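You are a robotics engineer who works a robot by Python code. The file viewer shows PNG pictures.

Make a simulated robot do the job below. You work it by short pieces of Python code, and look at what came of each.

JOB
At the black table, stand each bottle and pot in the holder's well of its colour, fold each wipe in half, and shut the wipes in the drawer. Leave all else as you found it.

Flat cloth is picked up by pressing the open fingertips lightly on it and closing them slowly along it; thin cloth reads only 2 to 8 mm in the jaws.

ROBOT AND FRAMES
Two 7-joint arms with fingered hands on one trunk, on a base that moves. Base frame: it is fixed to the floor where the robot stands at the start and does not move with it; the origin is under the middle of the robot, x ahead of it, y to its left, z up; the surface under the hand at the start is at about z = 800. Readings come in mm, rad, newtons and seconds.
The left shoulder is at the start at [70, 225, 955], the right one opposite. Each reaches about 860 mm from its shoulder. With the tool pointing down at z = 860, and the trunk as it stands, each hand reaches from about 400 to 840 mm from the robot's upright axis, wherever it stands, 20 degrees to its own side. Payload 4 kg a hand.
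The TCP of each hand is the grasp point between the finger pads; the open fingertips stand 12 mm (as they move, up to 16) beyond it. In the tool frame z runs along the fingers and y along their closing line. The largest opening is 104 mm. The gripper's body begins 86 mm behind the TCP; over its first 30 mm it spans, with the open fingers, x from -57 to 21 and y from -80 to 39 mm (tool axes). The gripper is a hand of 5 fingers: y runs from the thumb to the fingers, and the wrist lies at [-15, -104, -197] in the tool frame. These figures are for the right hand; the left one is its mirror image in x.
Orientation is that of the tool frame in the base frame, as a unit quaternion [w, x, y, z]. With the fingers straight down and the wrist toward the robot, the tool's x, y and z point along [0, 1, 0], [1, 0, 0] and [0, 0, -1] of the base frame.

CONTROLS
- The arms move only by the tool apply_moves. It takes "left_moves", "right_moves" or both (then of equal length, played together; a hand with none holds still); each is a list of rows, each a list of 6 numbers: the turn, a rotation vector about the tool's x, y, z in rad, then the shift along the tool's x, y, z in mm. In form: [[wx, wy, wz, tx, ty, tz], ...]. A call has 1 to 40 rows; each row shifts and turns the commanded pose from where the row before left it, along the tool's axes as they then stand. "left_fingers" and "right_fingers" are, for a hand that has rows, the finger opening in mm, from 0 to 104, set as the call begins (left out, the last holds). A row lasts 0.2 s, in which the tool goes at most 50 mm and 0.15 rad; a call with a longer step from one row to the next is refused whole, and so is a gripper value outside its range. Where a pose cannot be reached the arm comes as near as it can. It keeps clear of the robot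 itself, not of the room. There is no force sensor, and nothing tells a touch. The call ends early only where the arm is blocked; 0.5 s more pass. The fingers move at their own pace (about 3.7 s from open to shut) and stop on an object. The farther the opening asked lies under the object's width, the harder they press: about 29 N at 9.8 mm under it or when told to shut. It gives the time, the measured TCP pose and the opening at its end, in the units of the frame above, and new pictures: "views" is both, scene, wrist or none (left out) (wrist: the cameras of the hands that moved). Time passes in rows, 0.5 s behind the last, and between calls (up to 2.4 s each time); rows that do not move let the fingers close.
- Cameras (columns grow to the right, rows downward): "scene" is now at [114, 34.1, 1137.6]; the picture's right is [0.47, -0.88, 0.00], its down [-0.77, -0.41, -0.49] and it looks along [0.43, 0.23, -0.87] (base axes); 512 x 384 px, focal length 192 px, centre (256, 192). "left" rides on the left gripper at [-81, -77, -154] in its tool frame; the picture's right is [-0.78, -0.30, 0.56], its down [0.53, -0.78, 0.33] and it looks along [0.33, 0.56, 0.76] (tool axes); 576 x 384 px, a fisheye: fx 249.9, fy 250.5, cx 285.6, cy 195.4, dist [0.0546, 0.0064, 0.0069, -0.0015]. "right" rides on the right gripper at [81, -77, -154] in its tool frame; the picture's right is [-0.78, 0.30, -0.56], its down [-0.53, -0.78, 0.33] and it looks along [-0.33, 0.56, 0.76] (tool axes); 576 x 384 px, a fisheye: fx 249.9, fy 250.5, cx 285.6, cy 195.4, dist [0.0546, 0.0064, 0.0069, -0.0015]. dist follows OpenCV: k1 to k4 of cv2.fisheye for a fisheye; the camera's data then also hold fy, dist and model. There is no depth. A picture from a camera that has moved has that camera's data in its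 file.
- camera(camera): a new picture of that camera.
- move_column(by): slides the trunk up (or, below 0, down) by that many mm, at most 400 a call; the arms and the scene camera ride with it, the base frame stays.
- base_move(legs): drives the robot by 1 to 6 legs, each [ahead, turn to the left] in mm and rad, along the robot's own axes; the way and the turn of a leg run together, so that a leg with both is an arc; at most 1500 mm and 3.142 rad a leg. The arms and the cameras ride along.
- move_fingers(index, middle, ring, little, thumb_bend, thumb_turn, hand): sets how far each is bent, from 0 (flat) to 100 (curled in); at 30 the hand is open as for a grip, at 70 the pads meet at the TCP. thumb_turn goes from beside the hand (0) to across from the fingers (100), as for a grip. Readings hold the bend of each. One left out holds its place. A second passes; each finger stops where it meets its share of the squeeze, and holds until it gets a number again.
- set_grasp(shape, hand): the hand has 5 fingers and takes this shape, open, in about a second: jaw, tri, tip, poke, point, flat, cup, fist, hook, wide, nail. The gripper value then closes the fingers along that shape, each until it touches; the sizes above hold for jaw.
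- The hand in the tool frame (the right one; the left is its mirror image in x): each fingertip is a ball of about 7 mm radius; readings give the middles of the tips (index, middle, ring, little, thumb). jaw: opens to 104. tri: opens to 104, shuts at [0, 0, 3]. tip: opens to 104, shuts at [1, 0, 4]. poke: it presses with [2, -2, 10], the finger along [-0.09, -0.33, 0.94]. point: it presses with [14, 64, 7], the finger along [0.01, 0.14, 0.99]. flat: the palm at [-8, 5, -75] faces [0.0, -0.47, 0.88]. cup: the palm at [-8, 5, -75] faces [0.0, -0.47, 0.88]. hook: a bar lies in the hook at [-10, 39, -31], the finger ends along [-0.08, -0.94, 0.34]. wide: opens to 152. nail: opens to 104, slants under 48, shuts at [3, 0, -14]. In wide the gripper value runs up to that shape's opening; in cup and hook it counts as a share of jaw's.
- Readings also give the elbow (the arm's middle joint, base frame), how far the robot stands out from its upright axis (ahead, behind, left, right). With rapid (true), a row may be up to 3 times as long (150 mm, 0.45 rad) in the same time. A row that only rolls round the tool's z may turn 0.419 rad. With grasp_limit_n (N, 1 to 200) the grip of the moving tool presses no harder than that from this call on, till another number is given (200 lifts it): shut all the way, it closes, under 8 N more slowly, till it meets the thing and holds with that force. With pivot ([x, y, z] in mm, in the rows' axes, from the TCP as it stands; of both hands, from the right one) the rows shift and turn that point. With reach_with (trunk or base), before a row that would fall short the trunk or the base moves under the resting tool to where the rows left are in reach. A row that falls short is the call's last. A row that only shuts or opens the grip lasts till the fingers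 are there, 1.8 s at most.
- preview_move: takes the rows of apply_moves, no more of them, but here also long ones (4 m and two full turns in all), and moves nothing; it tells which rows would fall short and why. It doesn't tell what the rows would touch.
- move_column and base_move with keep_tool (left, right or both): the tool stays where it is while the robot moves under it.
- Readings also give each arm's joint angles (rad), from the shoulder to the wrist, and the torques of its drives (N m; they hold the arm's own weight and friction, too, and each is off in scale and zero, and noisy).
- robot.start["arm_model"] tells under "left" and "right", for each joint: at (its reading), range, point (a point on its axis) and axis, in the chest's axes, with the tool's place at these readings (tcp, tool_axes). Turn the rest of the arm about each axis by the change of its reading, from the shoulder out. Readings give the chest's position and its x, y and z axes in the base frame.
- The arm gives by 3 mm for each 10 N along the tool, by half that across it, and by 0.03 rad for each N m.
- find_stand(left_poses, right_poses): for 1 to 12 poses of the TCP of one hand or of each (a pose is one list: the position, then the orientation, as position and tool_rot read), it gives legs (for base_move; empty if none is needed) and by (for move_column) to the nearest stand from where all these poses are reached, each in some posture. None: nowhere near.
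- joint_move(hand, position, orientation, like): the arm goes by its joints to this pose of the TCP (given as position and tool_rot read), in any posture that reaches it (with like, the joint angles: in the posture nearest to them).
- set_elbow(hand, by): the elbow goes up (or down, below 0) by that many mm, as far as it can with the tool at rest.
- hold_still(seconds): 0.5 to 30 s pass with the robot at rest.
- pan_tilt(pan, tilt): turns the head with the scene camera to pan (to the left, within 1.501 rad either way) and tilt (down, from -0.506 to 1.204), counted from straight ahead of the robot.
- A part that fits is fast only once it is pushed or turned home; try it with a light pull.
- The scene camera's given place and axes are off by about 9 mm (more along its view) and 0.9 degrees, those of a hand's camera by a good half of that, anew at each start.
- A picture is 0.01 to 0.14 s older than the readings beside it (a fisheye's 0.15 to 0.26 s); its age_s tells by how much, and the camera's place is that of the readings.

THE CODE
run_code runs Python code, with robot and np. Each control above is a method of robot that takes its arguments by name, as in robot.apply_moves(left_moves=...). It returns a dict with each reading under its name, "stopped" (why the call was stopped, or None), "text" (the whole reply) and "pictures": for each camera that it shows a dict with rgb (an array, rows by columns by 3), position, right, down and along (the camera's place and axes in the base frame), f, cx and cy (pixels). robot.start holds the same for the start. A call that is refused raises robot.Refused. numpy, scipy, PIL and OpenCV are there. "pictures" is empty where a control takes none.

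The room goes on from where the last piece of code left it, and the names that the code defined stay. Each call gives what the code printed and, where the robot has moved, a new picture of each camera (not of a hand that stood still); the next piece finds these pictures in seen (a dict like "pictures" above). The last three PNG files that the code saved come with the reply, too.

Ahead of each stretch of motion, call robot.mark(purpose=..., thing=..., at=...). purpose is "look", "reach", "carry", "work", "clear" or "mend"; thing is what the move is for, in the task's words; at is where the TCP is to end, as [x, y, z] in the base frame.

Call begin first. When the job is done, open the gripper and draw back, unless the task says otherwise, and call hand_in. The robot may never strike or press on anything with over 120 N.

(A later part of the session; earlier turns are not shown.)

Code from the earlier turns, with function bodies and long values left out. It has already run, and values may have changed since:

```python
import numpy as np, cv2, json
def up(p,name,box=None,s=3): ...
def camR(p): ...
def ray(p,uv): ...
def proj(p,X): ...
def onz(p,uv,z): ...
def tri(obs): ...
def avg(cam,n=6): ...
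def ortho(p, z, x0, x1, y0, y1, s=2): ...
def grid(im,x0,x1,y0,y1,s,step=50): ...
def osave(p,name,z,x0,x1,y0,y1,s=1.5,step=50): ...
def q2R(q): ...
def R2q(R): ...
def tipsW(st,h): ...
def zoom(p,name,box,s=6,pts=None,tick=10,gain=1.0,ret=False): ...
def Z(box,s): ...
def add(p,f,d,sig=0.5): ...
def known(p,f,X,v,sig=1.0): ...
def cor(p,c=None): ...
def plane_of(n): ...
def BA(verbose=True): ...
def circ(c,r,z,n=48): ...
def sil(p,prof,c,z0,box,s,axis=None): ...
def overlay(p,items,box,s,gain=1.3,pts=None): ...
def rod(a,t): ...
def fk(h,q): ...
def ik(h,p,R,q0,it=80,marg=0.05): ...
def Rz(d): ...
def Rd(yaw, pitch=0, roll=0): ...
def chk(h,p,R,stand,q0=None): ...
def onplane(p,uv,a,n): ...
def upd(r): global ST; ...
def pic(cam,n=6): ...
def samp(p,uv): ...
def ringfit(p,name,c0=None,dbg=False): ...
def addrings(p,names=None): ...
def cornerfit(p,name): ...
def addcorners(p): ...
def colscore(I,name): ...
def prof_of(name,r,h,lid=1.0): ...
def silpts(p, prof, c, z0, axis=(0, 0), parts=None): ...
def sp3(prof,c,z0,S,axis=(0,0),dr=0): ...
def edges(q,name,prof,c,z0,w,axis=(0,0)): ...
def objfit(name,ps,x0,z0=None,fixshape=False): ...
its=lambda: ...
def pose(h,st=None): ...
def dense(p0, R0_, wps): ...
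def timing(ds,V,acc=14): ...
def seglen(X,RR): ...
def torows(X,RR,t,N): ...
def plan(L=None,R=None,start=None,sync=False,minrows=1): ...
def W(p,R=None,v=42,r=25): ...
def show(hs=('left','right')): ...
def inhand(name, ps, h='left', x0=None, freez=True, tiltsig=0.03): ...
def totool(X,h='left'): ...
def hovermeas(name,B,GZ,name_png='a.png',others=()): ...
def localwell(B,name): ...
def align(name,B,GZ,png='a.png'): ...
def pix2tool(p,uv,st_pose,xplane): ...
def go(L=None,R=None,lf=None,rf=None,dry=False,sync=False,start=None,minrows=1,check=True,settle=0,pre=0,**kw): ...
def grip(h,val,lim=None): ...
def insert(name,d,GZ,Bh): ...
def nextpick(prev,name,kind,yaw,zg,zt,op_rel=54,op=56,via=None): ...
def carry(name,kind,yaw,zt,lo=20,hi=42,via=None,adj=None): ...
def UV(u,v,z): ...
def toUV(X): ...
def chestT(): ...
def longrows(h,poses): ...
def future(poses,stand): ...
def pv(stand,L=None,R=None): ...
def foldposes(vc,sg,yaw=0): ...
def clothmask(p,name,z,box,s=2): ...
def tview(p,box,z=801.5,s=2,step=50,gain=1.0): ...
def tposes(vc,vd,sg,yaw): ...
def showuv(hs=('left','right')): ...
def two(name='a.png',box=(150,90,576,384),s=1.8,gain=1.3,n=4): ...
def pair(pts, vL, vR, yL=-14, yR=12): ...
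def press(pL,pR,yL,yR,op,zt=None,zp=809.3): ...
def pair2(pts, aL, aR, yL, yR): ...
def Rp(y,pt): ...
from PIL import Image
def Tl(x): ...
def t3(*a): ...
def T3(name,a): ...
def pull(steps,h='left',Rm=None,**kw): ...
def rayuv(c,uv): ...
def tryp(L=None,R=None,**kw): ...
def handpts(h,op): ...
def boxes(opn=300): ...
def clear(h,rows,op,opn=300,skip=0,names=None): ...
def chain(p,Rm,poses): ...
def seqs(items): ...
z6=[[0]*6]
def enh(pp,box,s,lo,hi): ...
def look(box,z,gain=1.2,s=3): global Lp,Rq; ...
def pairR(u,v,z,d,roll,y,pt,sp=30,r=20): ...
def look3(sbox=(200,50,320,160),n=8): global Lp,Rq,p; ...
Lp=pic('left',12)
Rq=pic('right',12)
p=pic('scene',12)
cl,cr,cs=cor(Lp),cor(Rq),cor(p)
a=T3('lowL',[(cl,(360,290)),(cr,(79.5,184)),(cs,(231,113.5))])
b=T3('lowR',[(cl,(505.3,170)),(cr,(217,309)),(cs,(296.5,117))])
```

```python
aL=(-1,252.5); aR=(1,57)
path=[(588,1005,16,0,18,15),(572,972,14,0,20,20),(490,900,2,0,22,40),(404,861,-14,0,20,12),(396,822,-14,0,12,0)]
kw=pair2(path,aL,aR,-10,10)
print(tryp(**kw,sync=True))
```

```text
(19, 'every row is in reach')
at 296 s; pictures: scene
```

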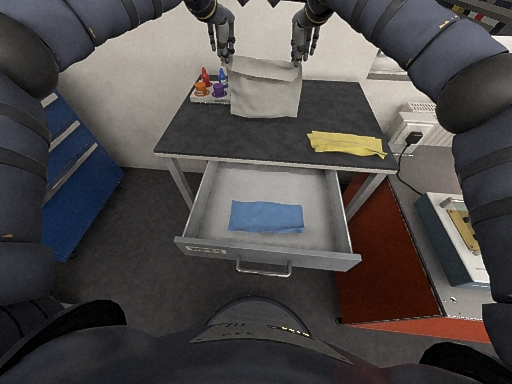

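```python
robot.mark(purpose='mend',thing='white wipe',at=[float(x) for x in UV(395,252,822)])
r=go(**kw,sync=True,settle=2); showuv()
look((330,620,-10,310),803)
```

```text
left [358.4 300.4 821.7] yaw/pitch/roll [ -2.7 -13.8  -2.8] open 0.0 elbow [61.0, 512.0, 1093.0] q [1.73, 0.63, -1.87, 1.5, 1.47, -1.04, 0.78]
right [385.7 108.7 821.9] yaw/pitch/roll [ 17.7 -13.8   2.6] open 0.0 elbow [194.0, -204.0, 1035.0] q [1.51, 0.36, -1.52, 1.38, -1.92, 1.29, -2.25]
t 300.3 base [-229.5, 71.3, 0.132] chest z 1054.6
left uv [394.5 251.  821.7] ypr [-10.2 -13.8  -2.8] open 0.0 tips z [819.7 818.5 821.3 831.1 823.3] tq [18.07, -1.07, 7.61, -1.47, -0.42, 0.46, 0.03]
right uv [396.6  57.4 821.9] ypr [ 10.2 -13.8   2.6] open 0.0 tips z [821.  818.4 820.6 831.1 824.2] tq [18.57, 0.04, 5.99, 1.32, -0.32, -0.35, 0.19]
at 300 s; pictures: scene, right, left, t.png, lr.png
```

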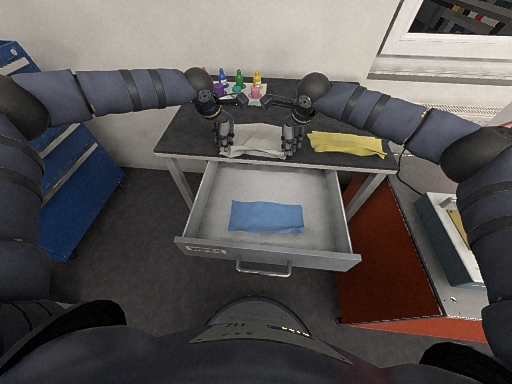

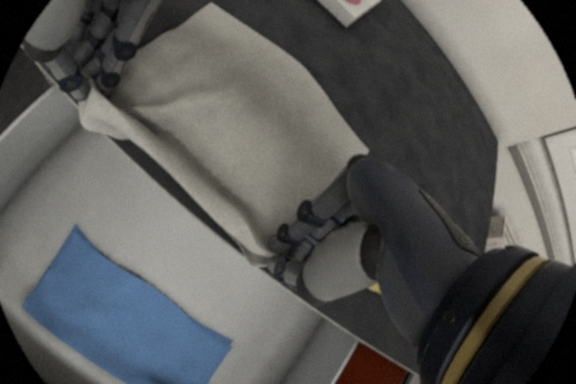

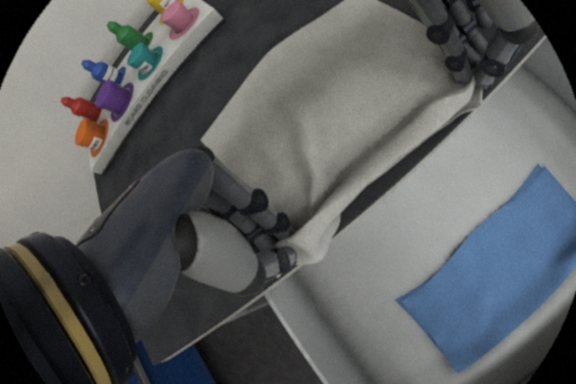

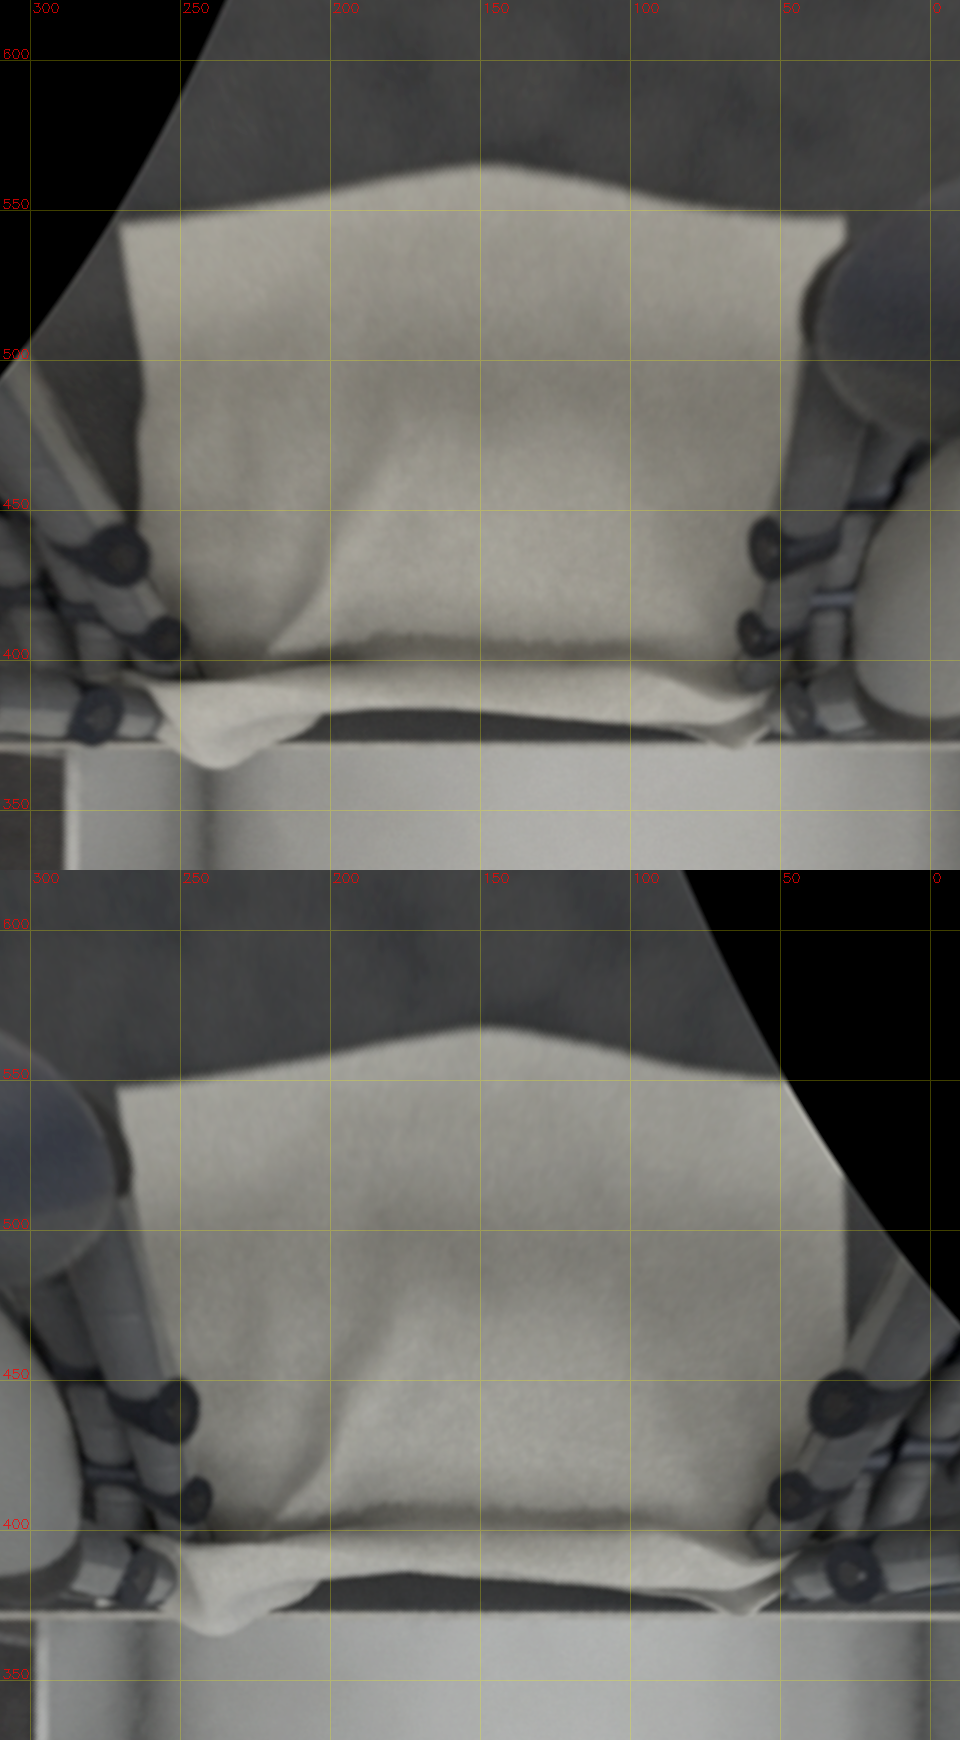

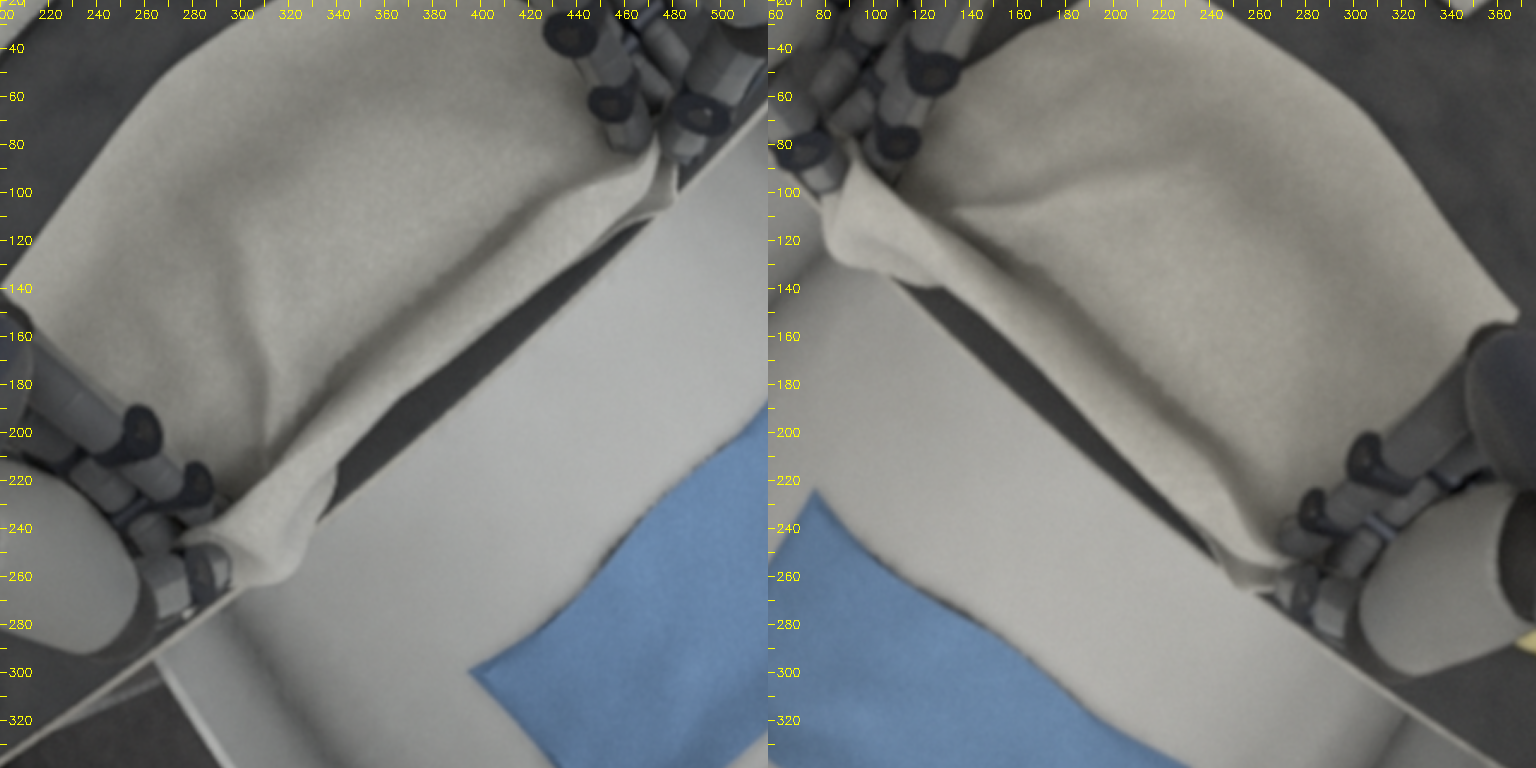

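```python
robot.mark(purpose='mend',thing='white wipe',at=[float(x) for x in UV(428,245,845)])
L=[W(UV(393,251,830),Rp(-10,-11),v=3,r=0),W(UV(394,250,856),Rp(-10,-5),v=10,r=12),W(UV(428,244,850),Rp(-10,0),v=14,r=0)]
R=[W(UV(395,57,830),Rp(10,-11),v=3,r=0),W(UV(396,56,856),Rp(10,-5),v=10,r=12),W(UV(428,52,850),Rp(10,0),v=14,r=0)]
r=go(L=L,R=R,sync=True,pre=2,lf=64,rf=64,settle=2); showuv()
look((330,620,-10,310),803)
```

```text
left [392.2 297.7 850.5] yaw/pitch/roll [-2.4 -0.1  0.1] open 65.0 elbow [56.0, 515.0, 1104.0] q [1.78, 0.64, -1.89, 1.58, 1.22, -0.94, 0.95]
right [418.  107.1 850.3] yaw/pitch/roll [17.4 -0.2  0. ] open 65.2 elbow [191.0, -220.0, 1045.0] q [1.54, 0.41, -1.54, 1.48, -2.12, 1.2, -2.15]
t 304.7 base [-229.5, 71.3, 0.132] chest z 1053.3
left uv [427.7 244.  850.5] ypr [-9.9 -0.1  0.1] open 65.0 tips z [845.9 846.  850.8 863.1 847.3] tq [17.69, -0.58, 7.62, -1.5, -0.72, 0.58, 0.08]
right uv [428.4  51.6 850.3] ypr [ 9.9 -0.2  0. ] open 65.2 tips z [846.  846.  850.  861.9 847.2] tq [18.89, 0.04, 6.52, 1.25, -0.68, -0.39, 0.17]
at 305 s; pictures: scene, right, left, t.png, lr.png
```

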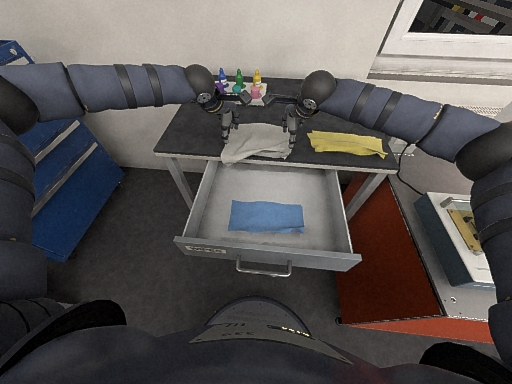

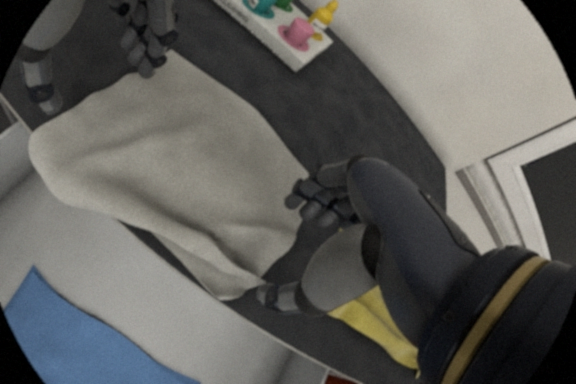

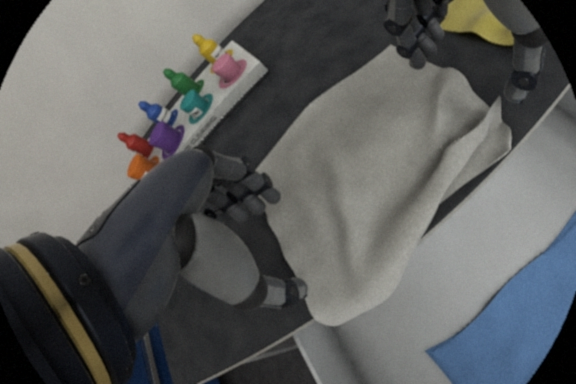

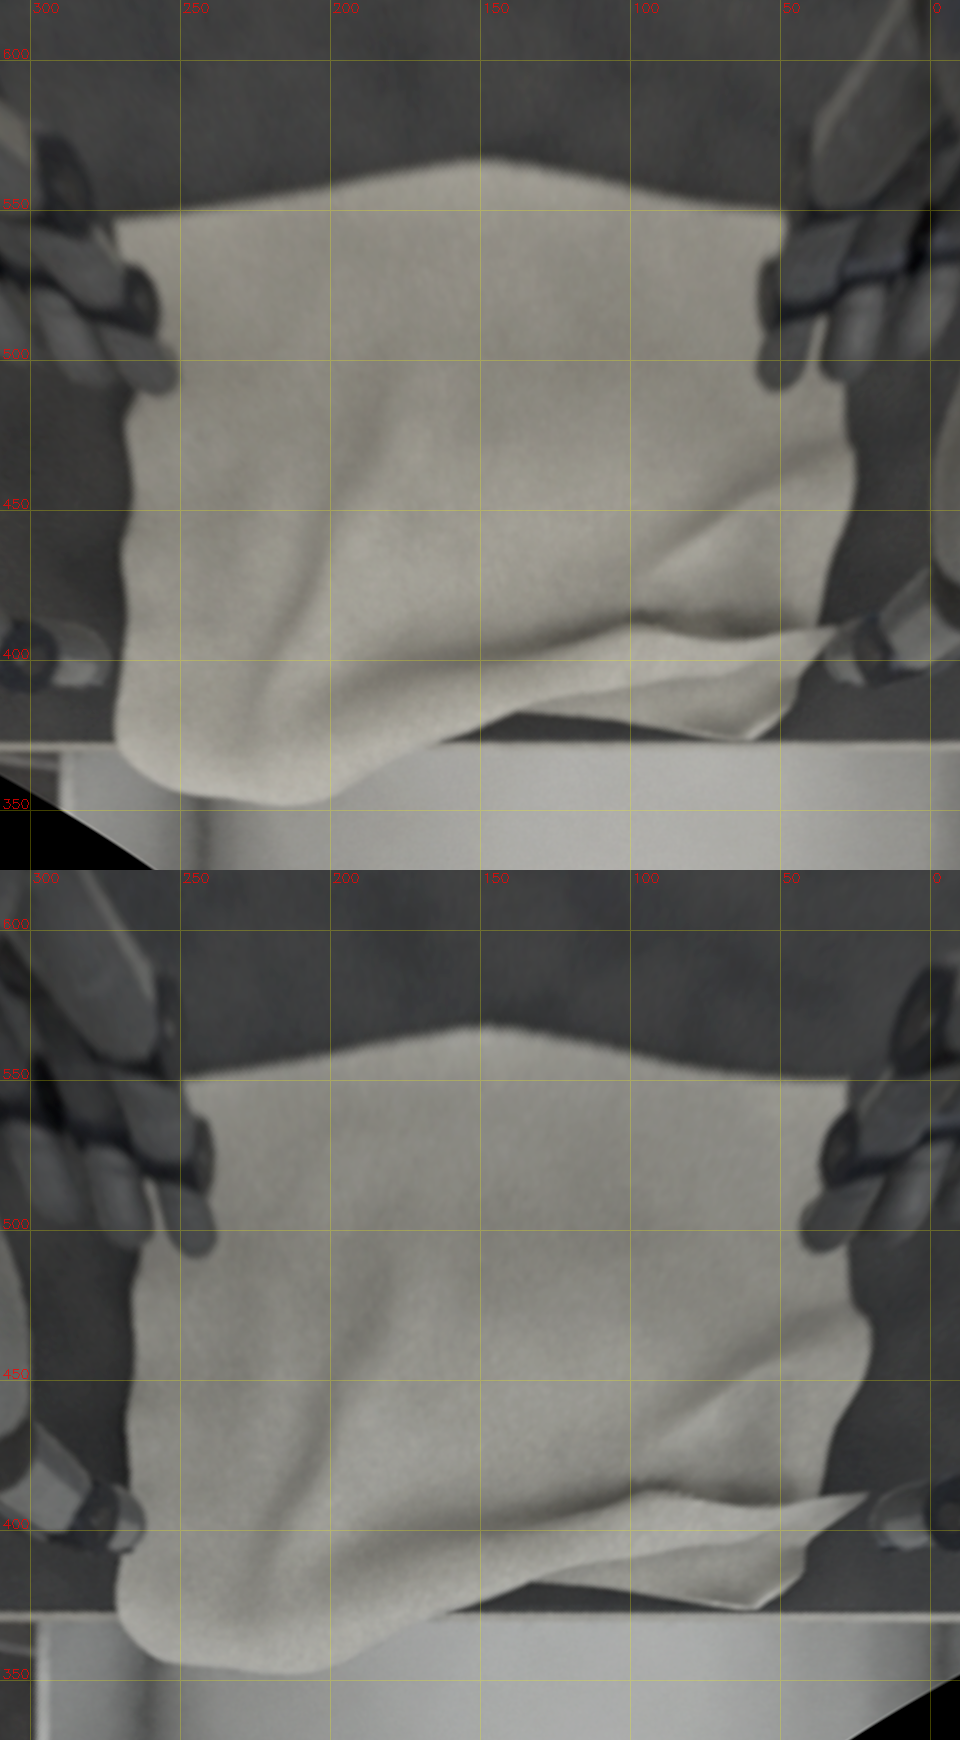

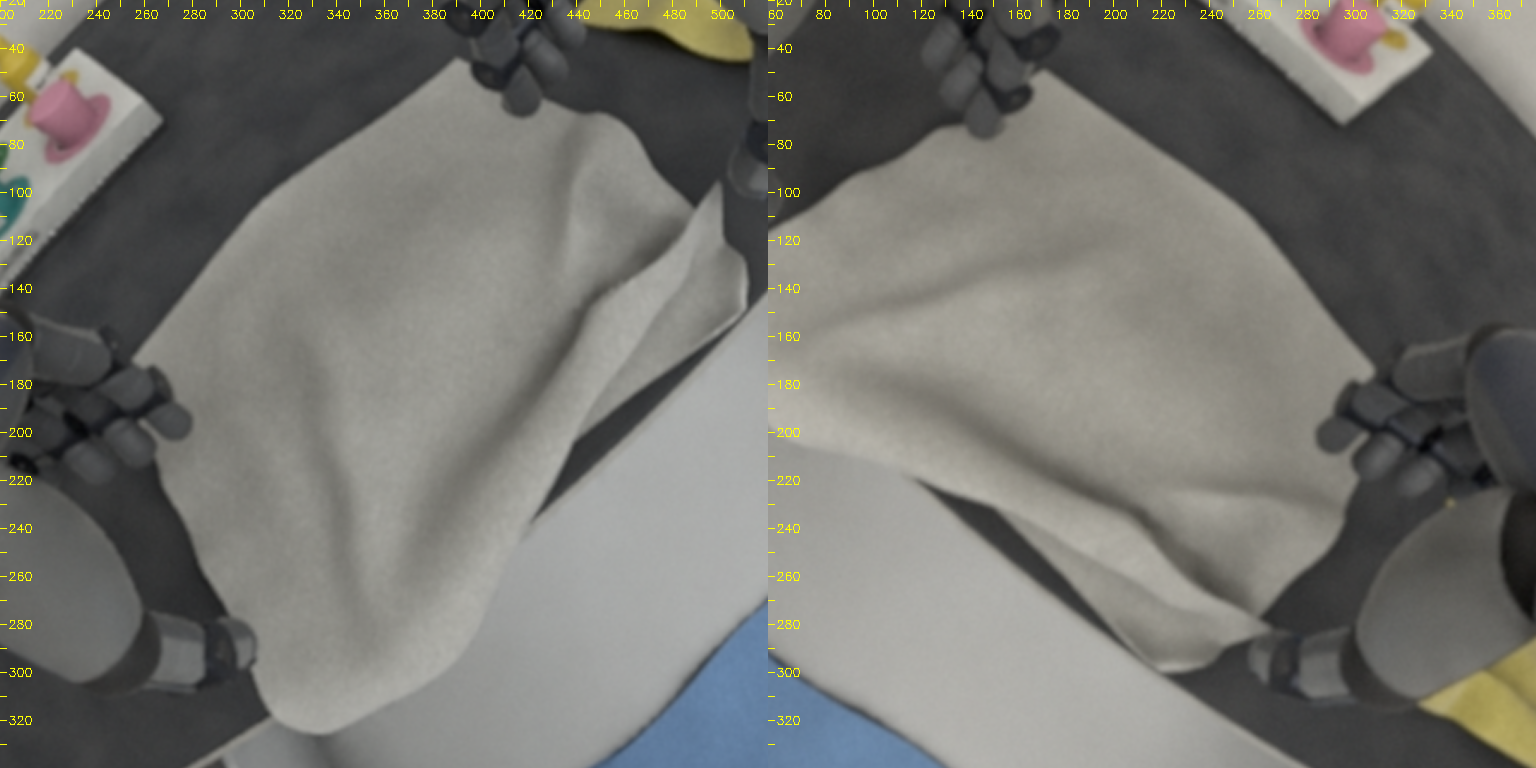

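```python
robot.mark(purpose='mend',thing='white wipe',at=[float(x) for x in UV(427,245,811)])
go(L=[W(UV(427,245,826),Rp(-10,0),v=8,r=3),W(UV(427,245,809.6),Rp(-10,0),v=6,r=0)],R=[W(UV(434,55,826),Rp(10,0),v=8,r=3),W(UV(432.5,55,809.8),Rp(10,0),v=6,r=0)],sync=True,lf=46,rf=46,pre=1)
showuv()
r=upd(robot.apply_moves(left_moves=z6*12,right_moves=z6*12,left_fingers=0,right_fingers=0,grasp_limit_n=15)); print(r['stopped'])
showuv()
look((330,620,-10,310),803)
```

```text
left [391.5 299.  812.6] yaw/pitch/roll [-2.4 -0.   0.2] open 45.7 elbow [60.0, 515.0, 1084.0] q [1.7, 0.64, -1.9, 1.58, 1.13, -0.89, 0.99]
right [421.2 112.2 813.5] yaw/pitch/roll [17.4  0.3 -0. ] open 45.9 elbow [191.0, -213.0, 1026.0] q [1.48, 0.39, -1.58, 1.45, -2.19, 1.13, -2.12]
t 307.4 base [-229.5, 71.3, 0.132] chest z 1053.5
left uv [427.2 245.3 812.6] ypr [-9.9 -0.   0.2] open 45.7 tips z [808.4 808.5 812.4 824.8 808.9] tq [15.58, -0.93, 6.04, -1.14, -0.25, 0.09, -0.09]
right uv [432.2  56.3 813.5] ypr [ 9.9  0.3 -0. ] open 45.9 tips z [809.9 809.2 813.5 825.2 810.9] tq [15.6, -0.61, 4.46, 0.71, -0.03, 0.04, 0.01]
None
left uv [427.6 245.1 812.9] ypr [-9.9  0.2  0.1] open 0.5 tips z [808.7 809.2 812.8 825.  808.8] tq [14.8, -0.82, 5.28, -0.47, -0.07, -0.14, 0.02]
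right uv [432.7  55.5 812.5] ypr [ 9.9  0.5 -0.2] open 0.0 tips z [809.9 809.1 812.4 824.9 811.6] tq [16.34, -0.19, 4.52, 1.25, 0.09, -0.22, 0.17]
at 310 s; pictures: scene, right, left, t.png, lr.png
```

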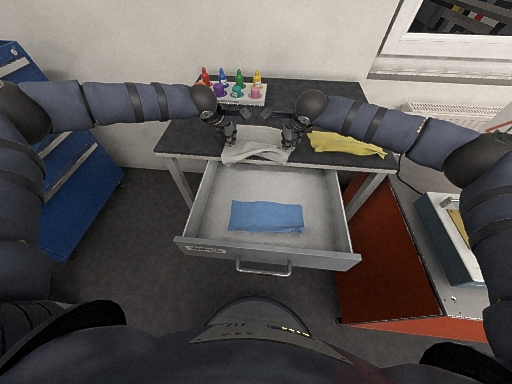

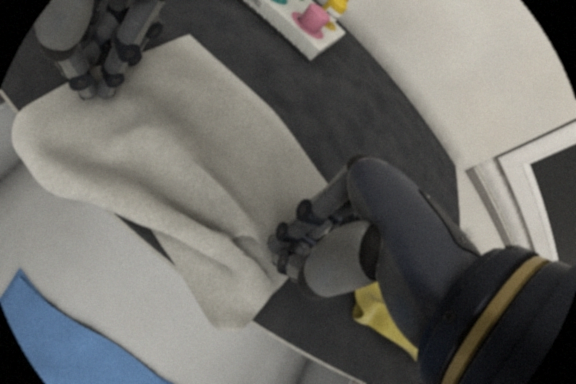

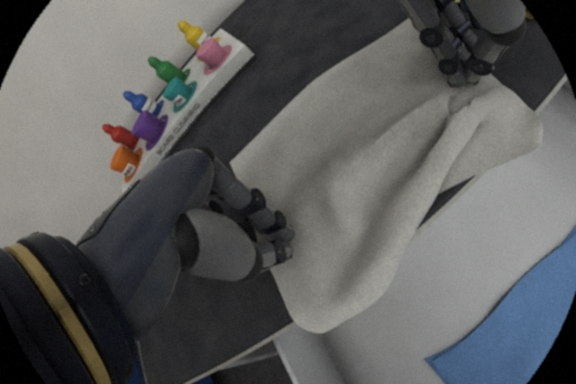

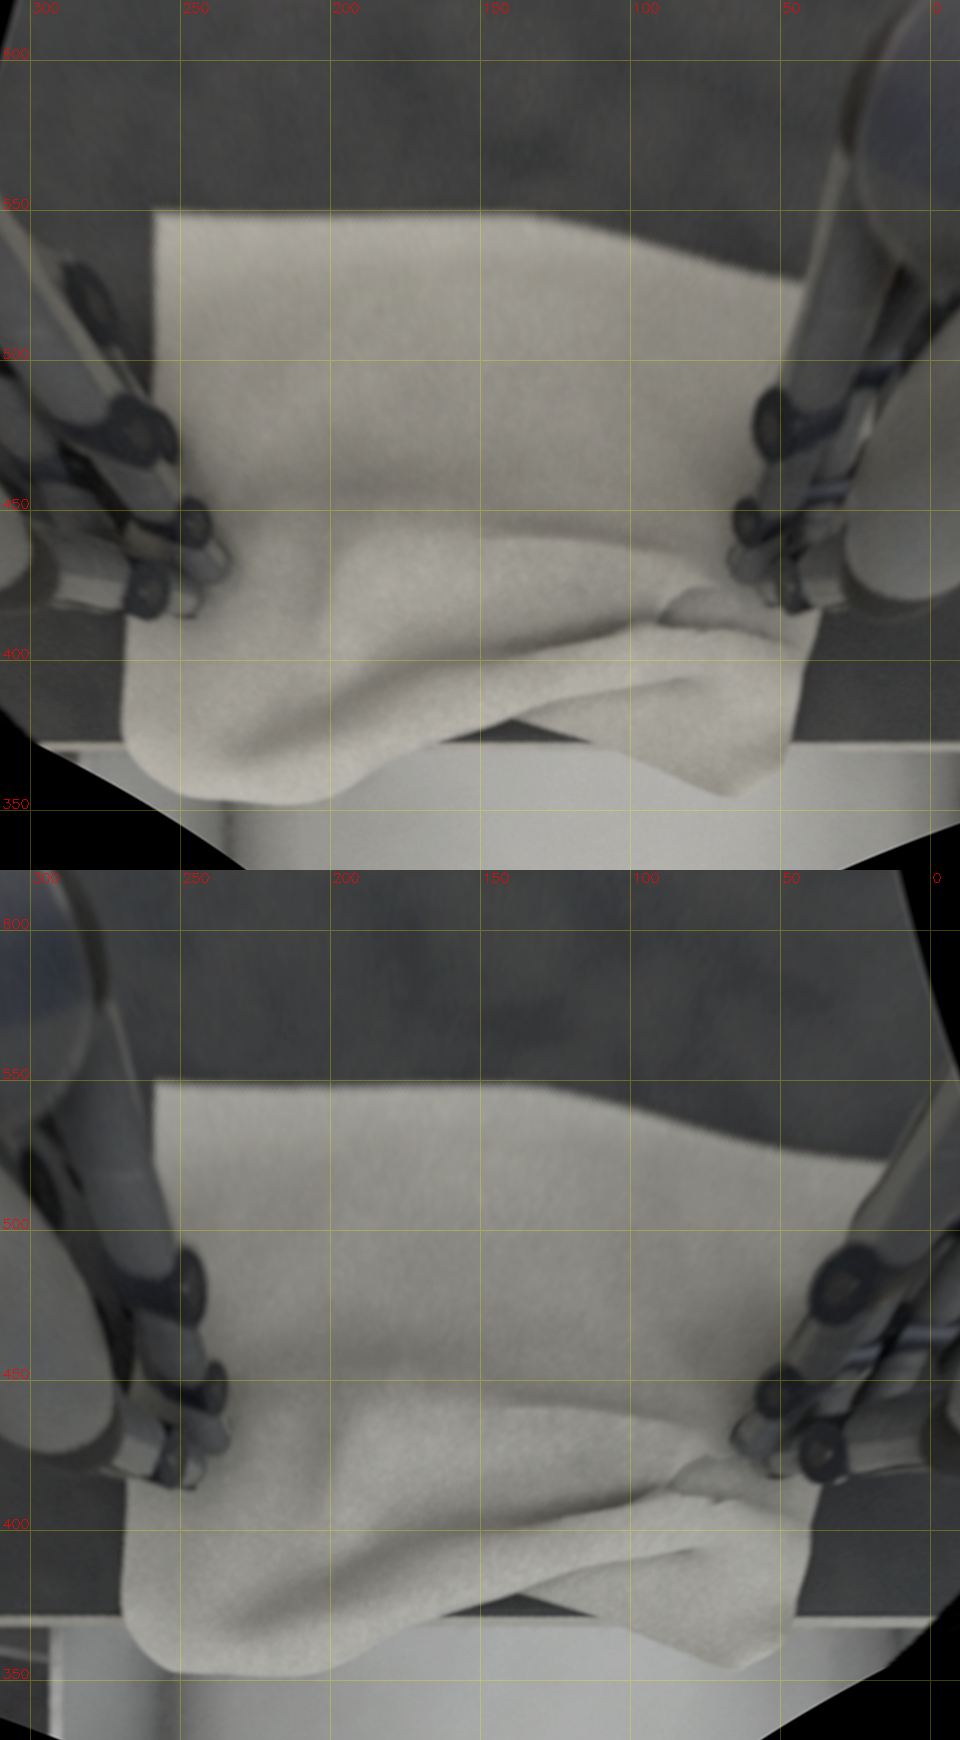

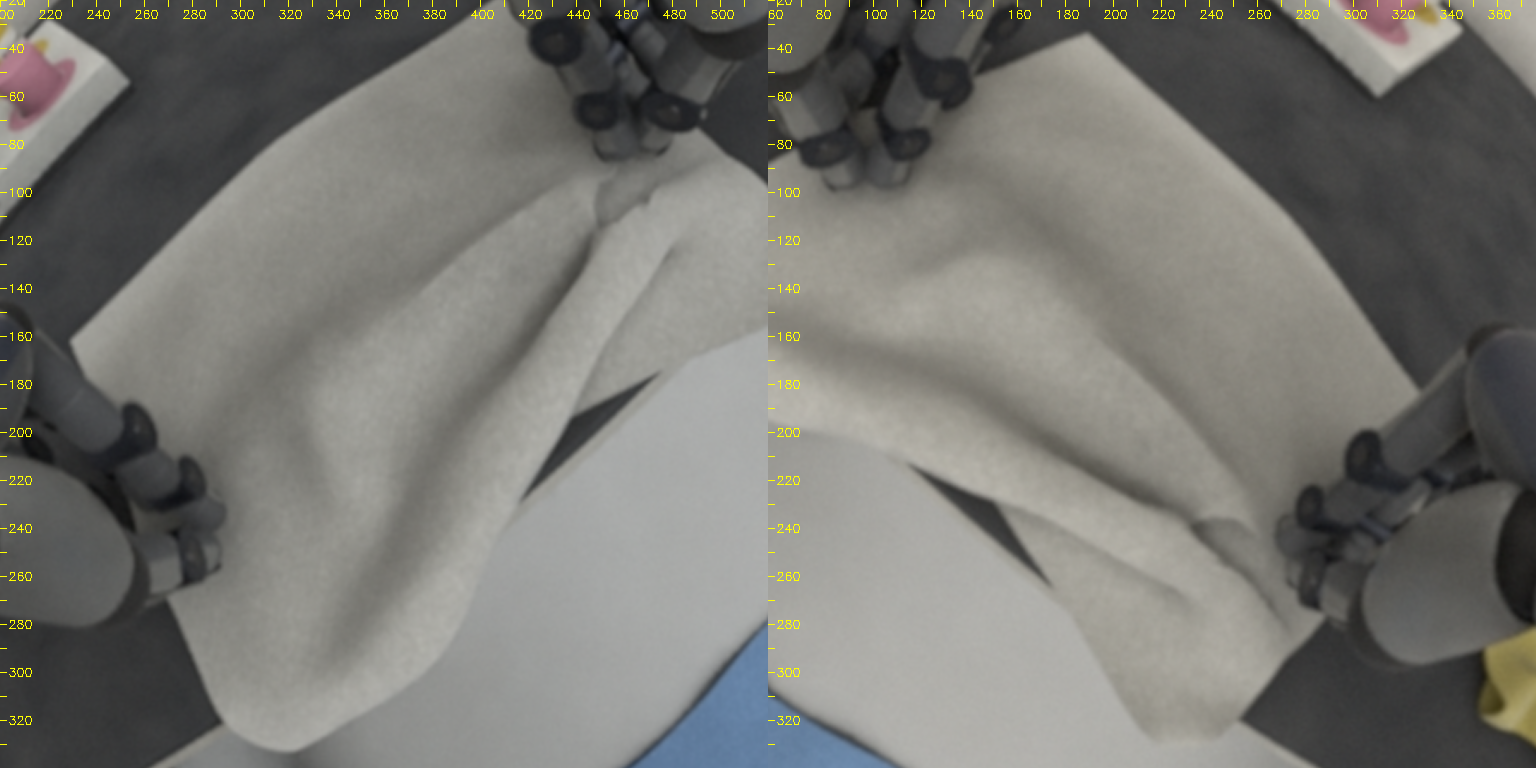

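```python
robot.mark(purpose='mend',thing='white wipe',at=[float(x) for x in UV(577,238,812)])
L=[W(UV(430,245,834),Rp(-10,2),v=10,r=8),W(UV(512,238,834),Rp(-10,10),v=30,r=10),W(UV(516,238,811.5),Rp(-10,10),v=9,r=0)]
R=[W(UV(434,55,834),Rp(10,2),v=10,r=8),W(UV(492,50,834),Rp(10,10),v=30,r=10),W(UV(496,50,811.5),Rp(10,10),v=9,r=0)]
pl=plan(L,R,None,True,1)
st={'left':(UV(516,238,811.5),Rp(-10,10)),'right':(UV(496,50,811.5),Rp(10,10))}
L2=[W(UV(577,243,811.5),Rp(-10,10),v=11,r=0)]; R2=[W(UV(583,55,811.5),Rp(10,10),v=11,r=0)]
pl2=plan(L2,R2,st,True,1)
rl=pl['left'][0]+z6+pl2['left'][0]+z6; rr=pl['right'][0]+z6+pl2['right'][0]+z6
print(len(rl),robot.preview_move(left_moves=rl,right_moves=rr)['text'][:500])
```

```text
20 every row is in reach
left fingertips at the last pose, as now bent (base frame): [[543.0, 308.0, 804.0], [558.0, 326.0, 807.0], [542.0, 342.0, 809.0], [542.0, 358.0, 821.0], [534.0, 317.0, 803.0]]
right fingertips at the last pose, as now bent (base frame): [[567.0, 137.0, 805.0], [571.0, 120.0, 805.0], [577.0, 105.0, 808.0], [583.0, 90.0, 821.0], [562.0, 128.0, 805.0]]
at 310 s; pictures: scene
```

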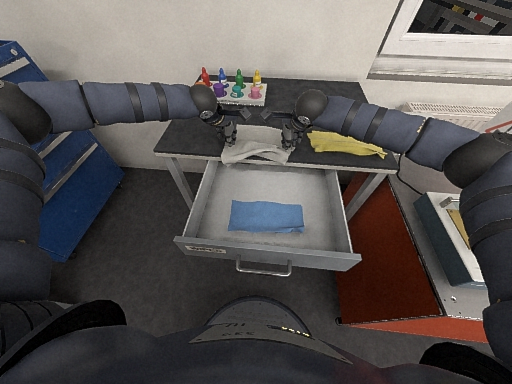

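```python
zc=814.0
L=[W(UV(430,245,838),Rp(-10,2),v=10,r=8),W(UV(510,238,838),Rp(-10,6),v=30,r=10),W(UV(514,238,zc),Rp(-10,6),v=9,r=0)]
R=[W(UV(434,55,838),Rp(10,2),v=10,r=8),W(UV(489,50,838),Rp(10,6),v=30,r=10),W(UV(493,50,zc),Rp(10,6),v=9,r=0)]
pl=plan(L,R,None,True,1)
st={'left':(UV(514,238,zc),Rp(-10,6)),'right':(UV(493,50,zc),Rp(10,6))}
L2=[W(UV(574,243,zc),Rp(-10,6),v=11,r=0)]; R2=[W(UV(579,55,zc),Rp(10,6),v=11,r=0)]
pl2=plan(L2,R2,st,True,1)
rl=z6+pl['left'][0]+z6+pl2['left'][0]+z6; rr=z6+pl['right'][0]+z6+pl2['right'][0]+z6
t=robot.preview_move(left_moves=rl,right_moves=rr)['text']; print(t[:400])
if t.startswith('every'):
    r=upd(robot.apply_moves(left_moves=rl,right_moves=rr,left_fingers=12,right_fingers=12)); print(r['stopped']); showuv()
    p=pic('scene',8)
    Image.fromarray(tview(p,(330,640,-10,310),z=803,s=3,gain=1.1).astype(np.uint8)).save('s.png')
    look((330,640,-10,310),803)
```

```text
every row is in reach
left fingertips at the last pose, as now bent (base frame): [[540.0, 308.0, 806.0], [554.0, 326.0, 808.0], [539.0, 342.0, 811.0], [539.0, 358.0, 823.0], [530.0, 317.0, 806.0]]
right fingertips at the last pose, as now bent (base frame): [[562.0, 136.0, 808.0], [567.0, 120.0, 807.0], [574.0, 104.0, 810.0], [580.0, 89.0, 823.0], [558.0, 127.0, 808.0]]
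None
left uv [570.8 241.8 814.5] ypr [-10.1   5.7   0.9] open 10.8 tips z [811.7 812.7 816.  828.5 808.9] tq [18.98, 0.33, 4.12, -1.42, -0.64, 0.81, -0.02]
right uv [576.5  55.  814.2] ypr [10.1  5.6 -0.9] open 11.9 tips z [812.1 811.6 815.2 828.3 809.4] tq [19.58, -0.16, 1.96, 0.33, -0.52, -0.85, 0.05]
at 316 s; pictures: scene, right, left, s.png, t.png, lr.png
```

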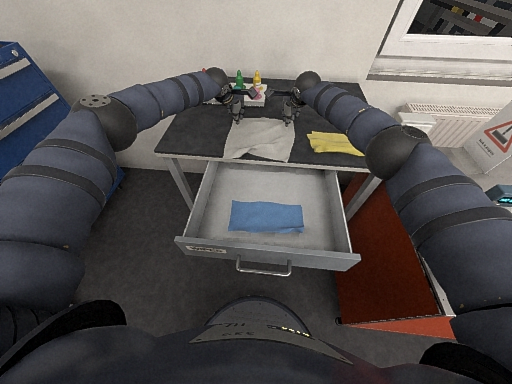

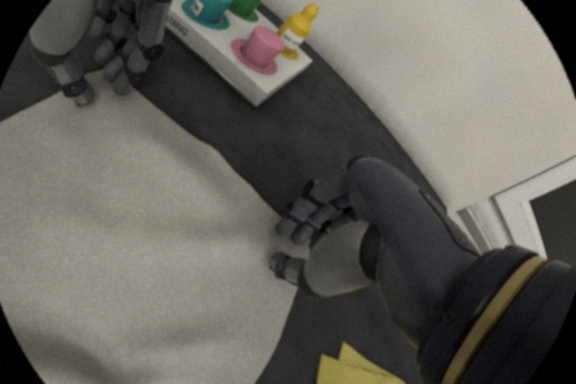

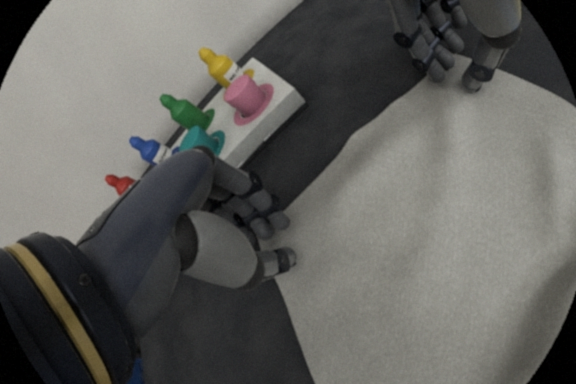

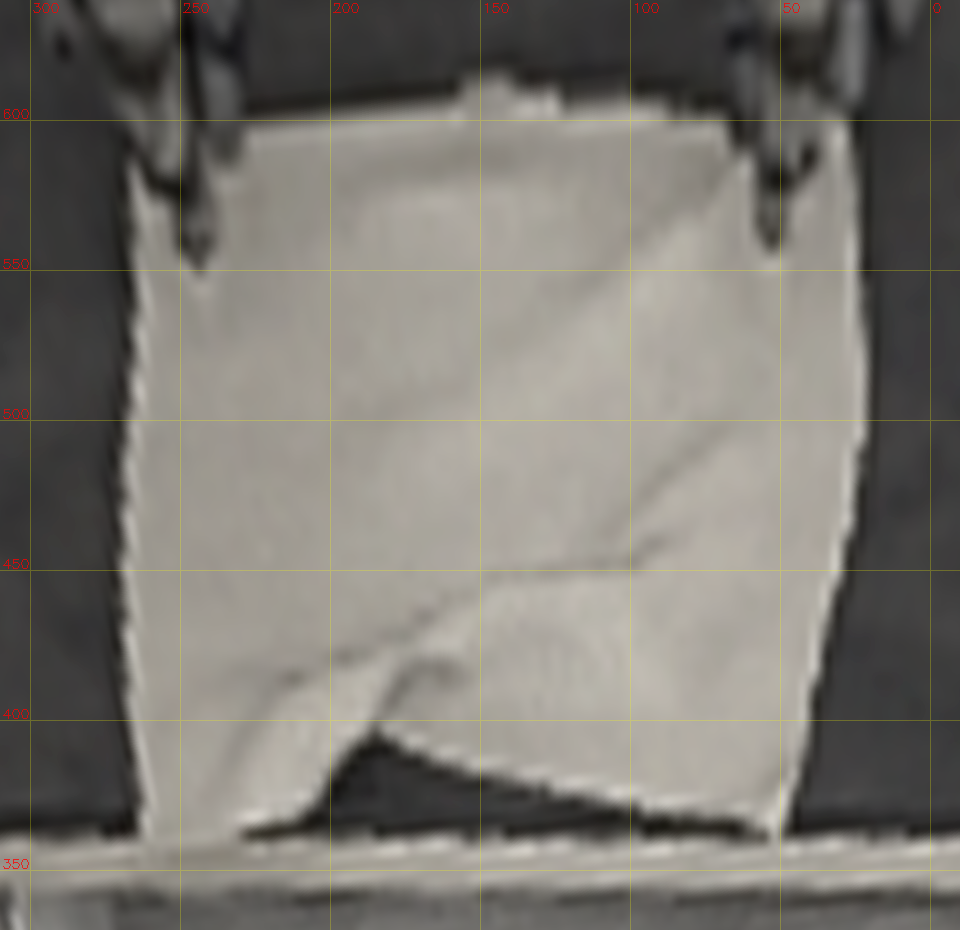

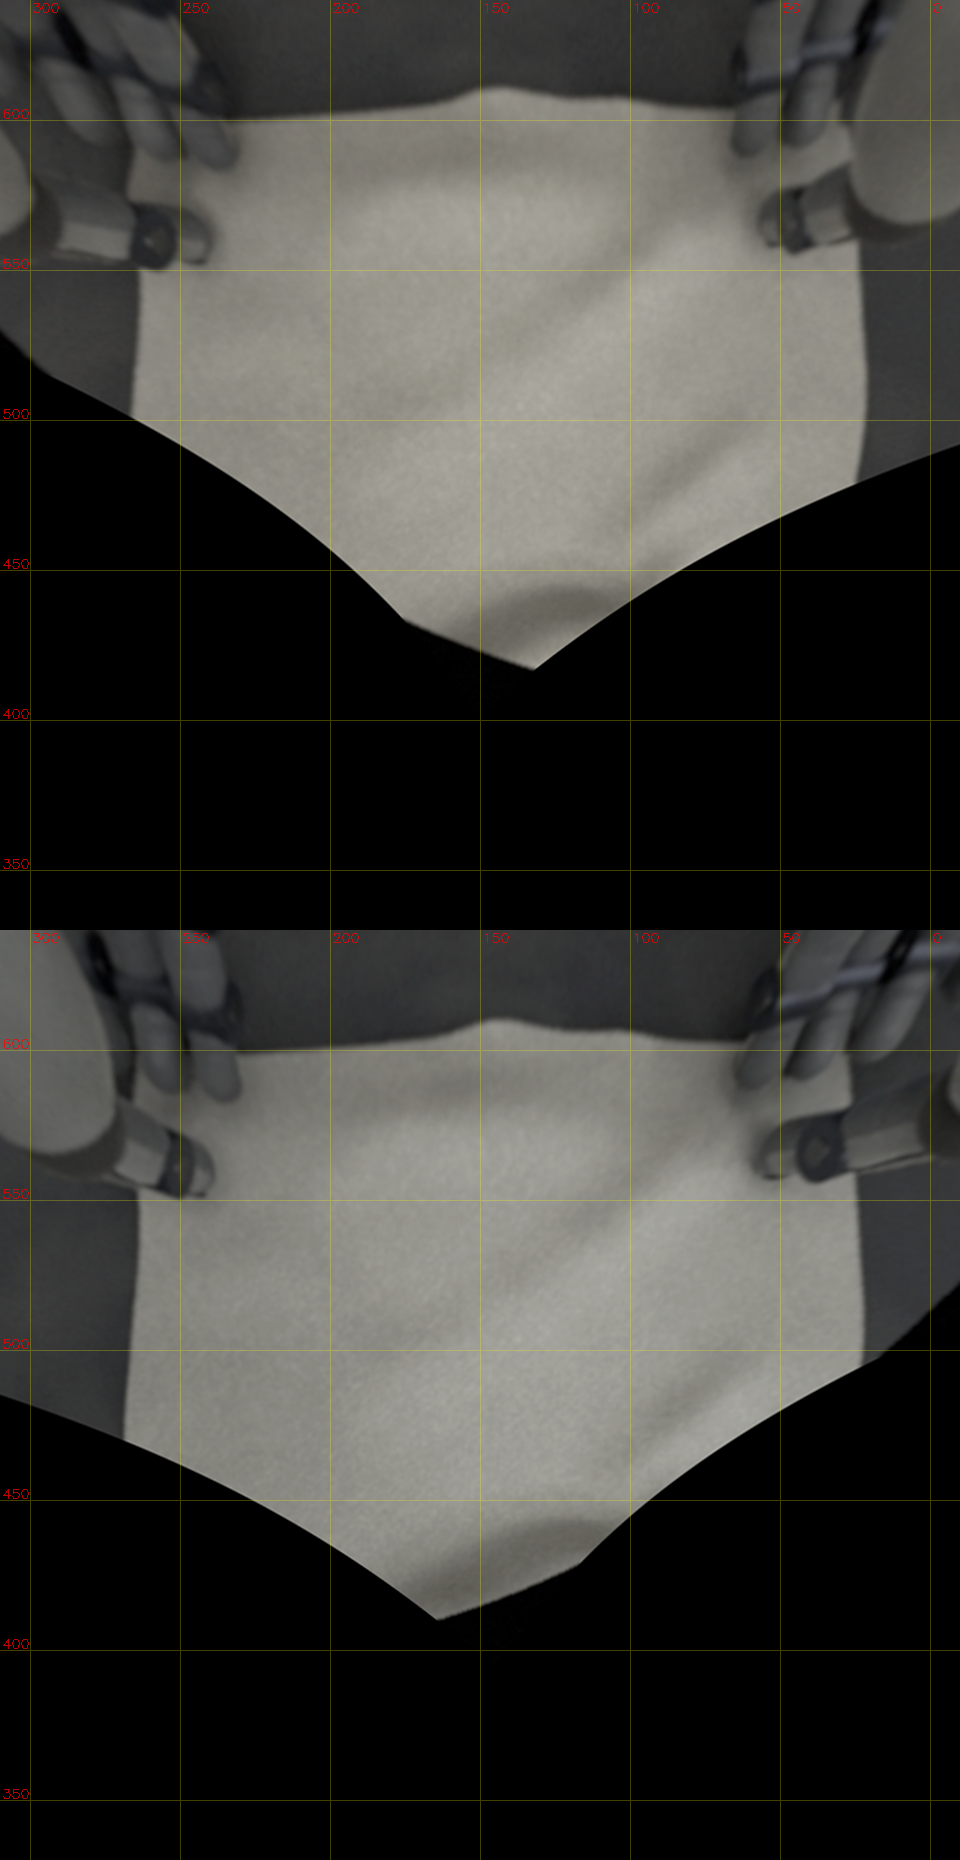

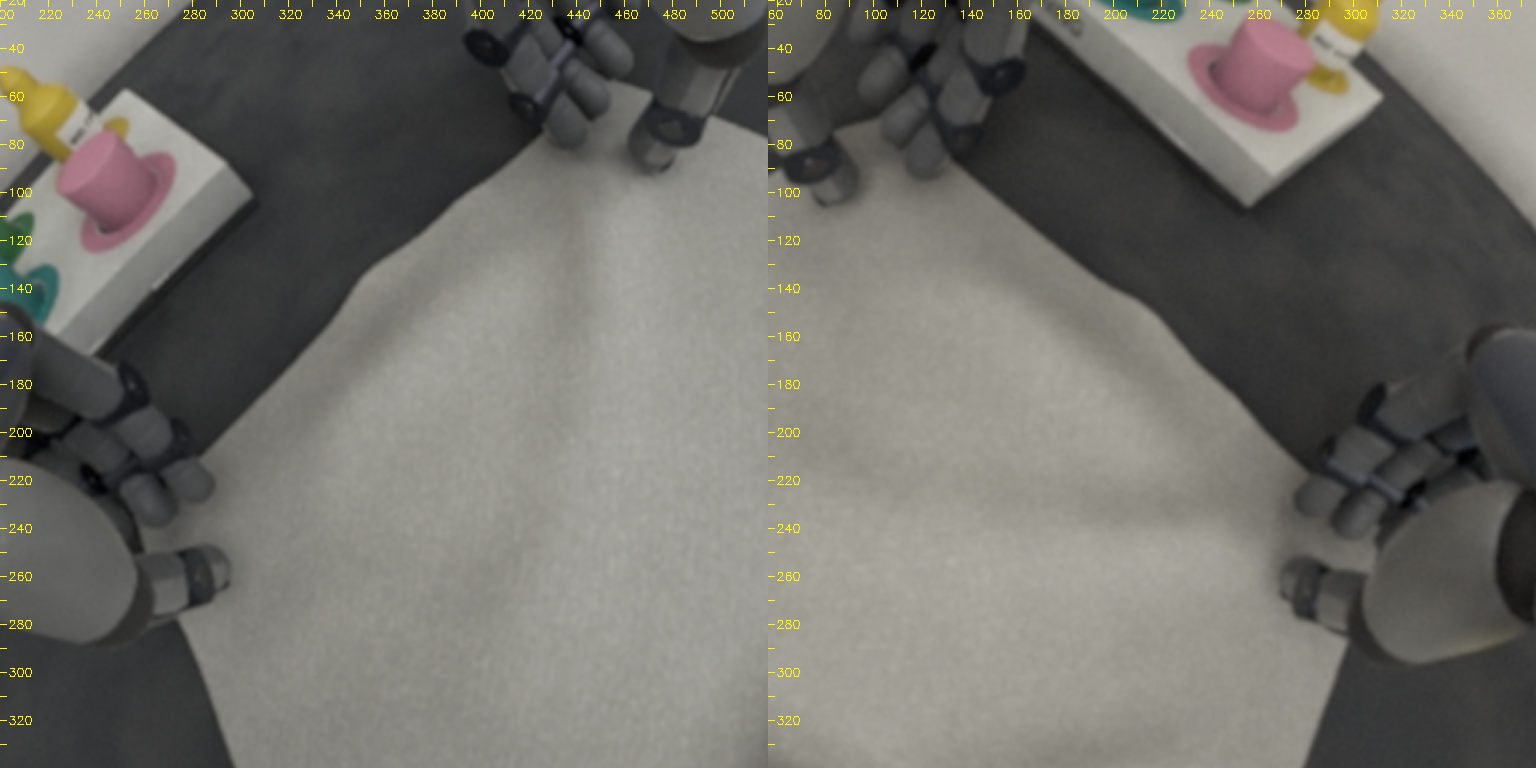

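```python
robot.mark(purpose='mend',thing='white wipe',at=[float(x) for x in UV(476,243,811)])
L=[W(UV(569,242,836),Rp(-10,5),v=8,r=8),W(UV(480,243,840),Rp(-10,0),v=14,r=8),W(UV(476,243,828),Rp(-10,0),v=8,r=0)]
R=[W(UV(574,55,836),Rp(10,5),v=8,r=8),W(UV(484,51,840),Rp(10,0),v=14,r=8),W(UV(480,50,828),Rp(10,0),v=8,r=0)]
go(L=L,R=R,sync=True,lf=82,rf=82,settle=1); showuv()
look((330,640,-10,310),803)
```

```text
left [442.3 304.7 823.6] yaw/pitch/roll [-2.3 -0.   0.2] open 82.4 elbow [82.0, 487.0, 1084.0] q [1.69, 0.53, -1.88, 1.33, 1.27, -0.85, 0.81]
right [471.3 112.4 823.6] yaw/pitch/roll [17.5  0.2  0.1] open 81.9 elbow [196.0, -188.0, 1030.0] q [1.49, 0.31, -1.54, 1.2, -2.11, 1.07, -2.3]
t 318.3 base [-229.5, 71.3, 0.132] chest z 1054.6
left uv [478.3 244.4 823.6] ypr [-9.8 -0.   0.2] open 82.4 tips z [819.2 821.1 822.4 837.8 820.9] tq [19.25, -0.36, 7.27, -1.63, -0.52, 0.63, 0.0]
right uv [481.9  49.9 823.6] ypr [10.   0.2  0.1] open 81.9 tips z [819.6 819.7 824.1 839.1 819.5] tq [20.07, 0.02, 6.14, 0.86, -0.37, -0.63, 0.13]
at 318 s; pictures: scene, right, left, t.png, lr.png
```

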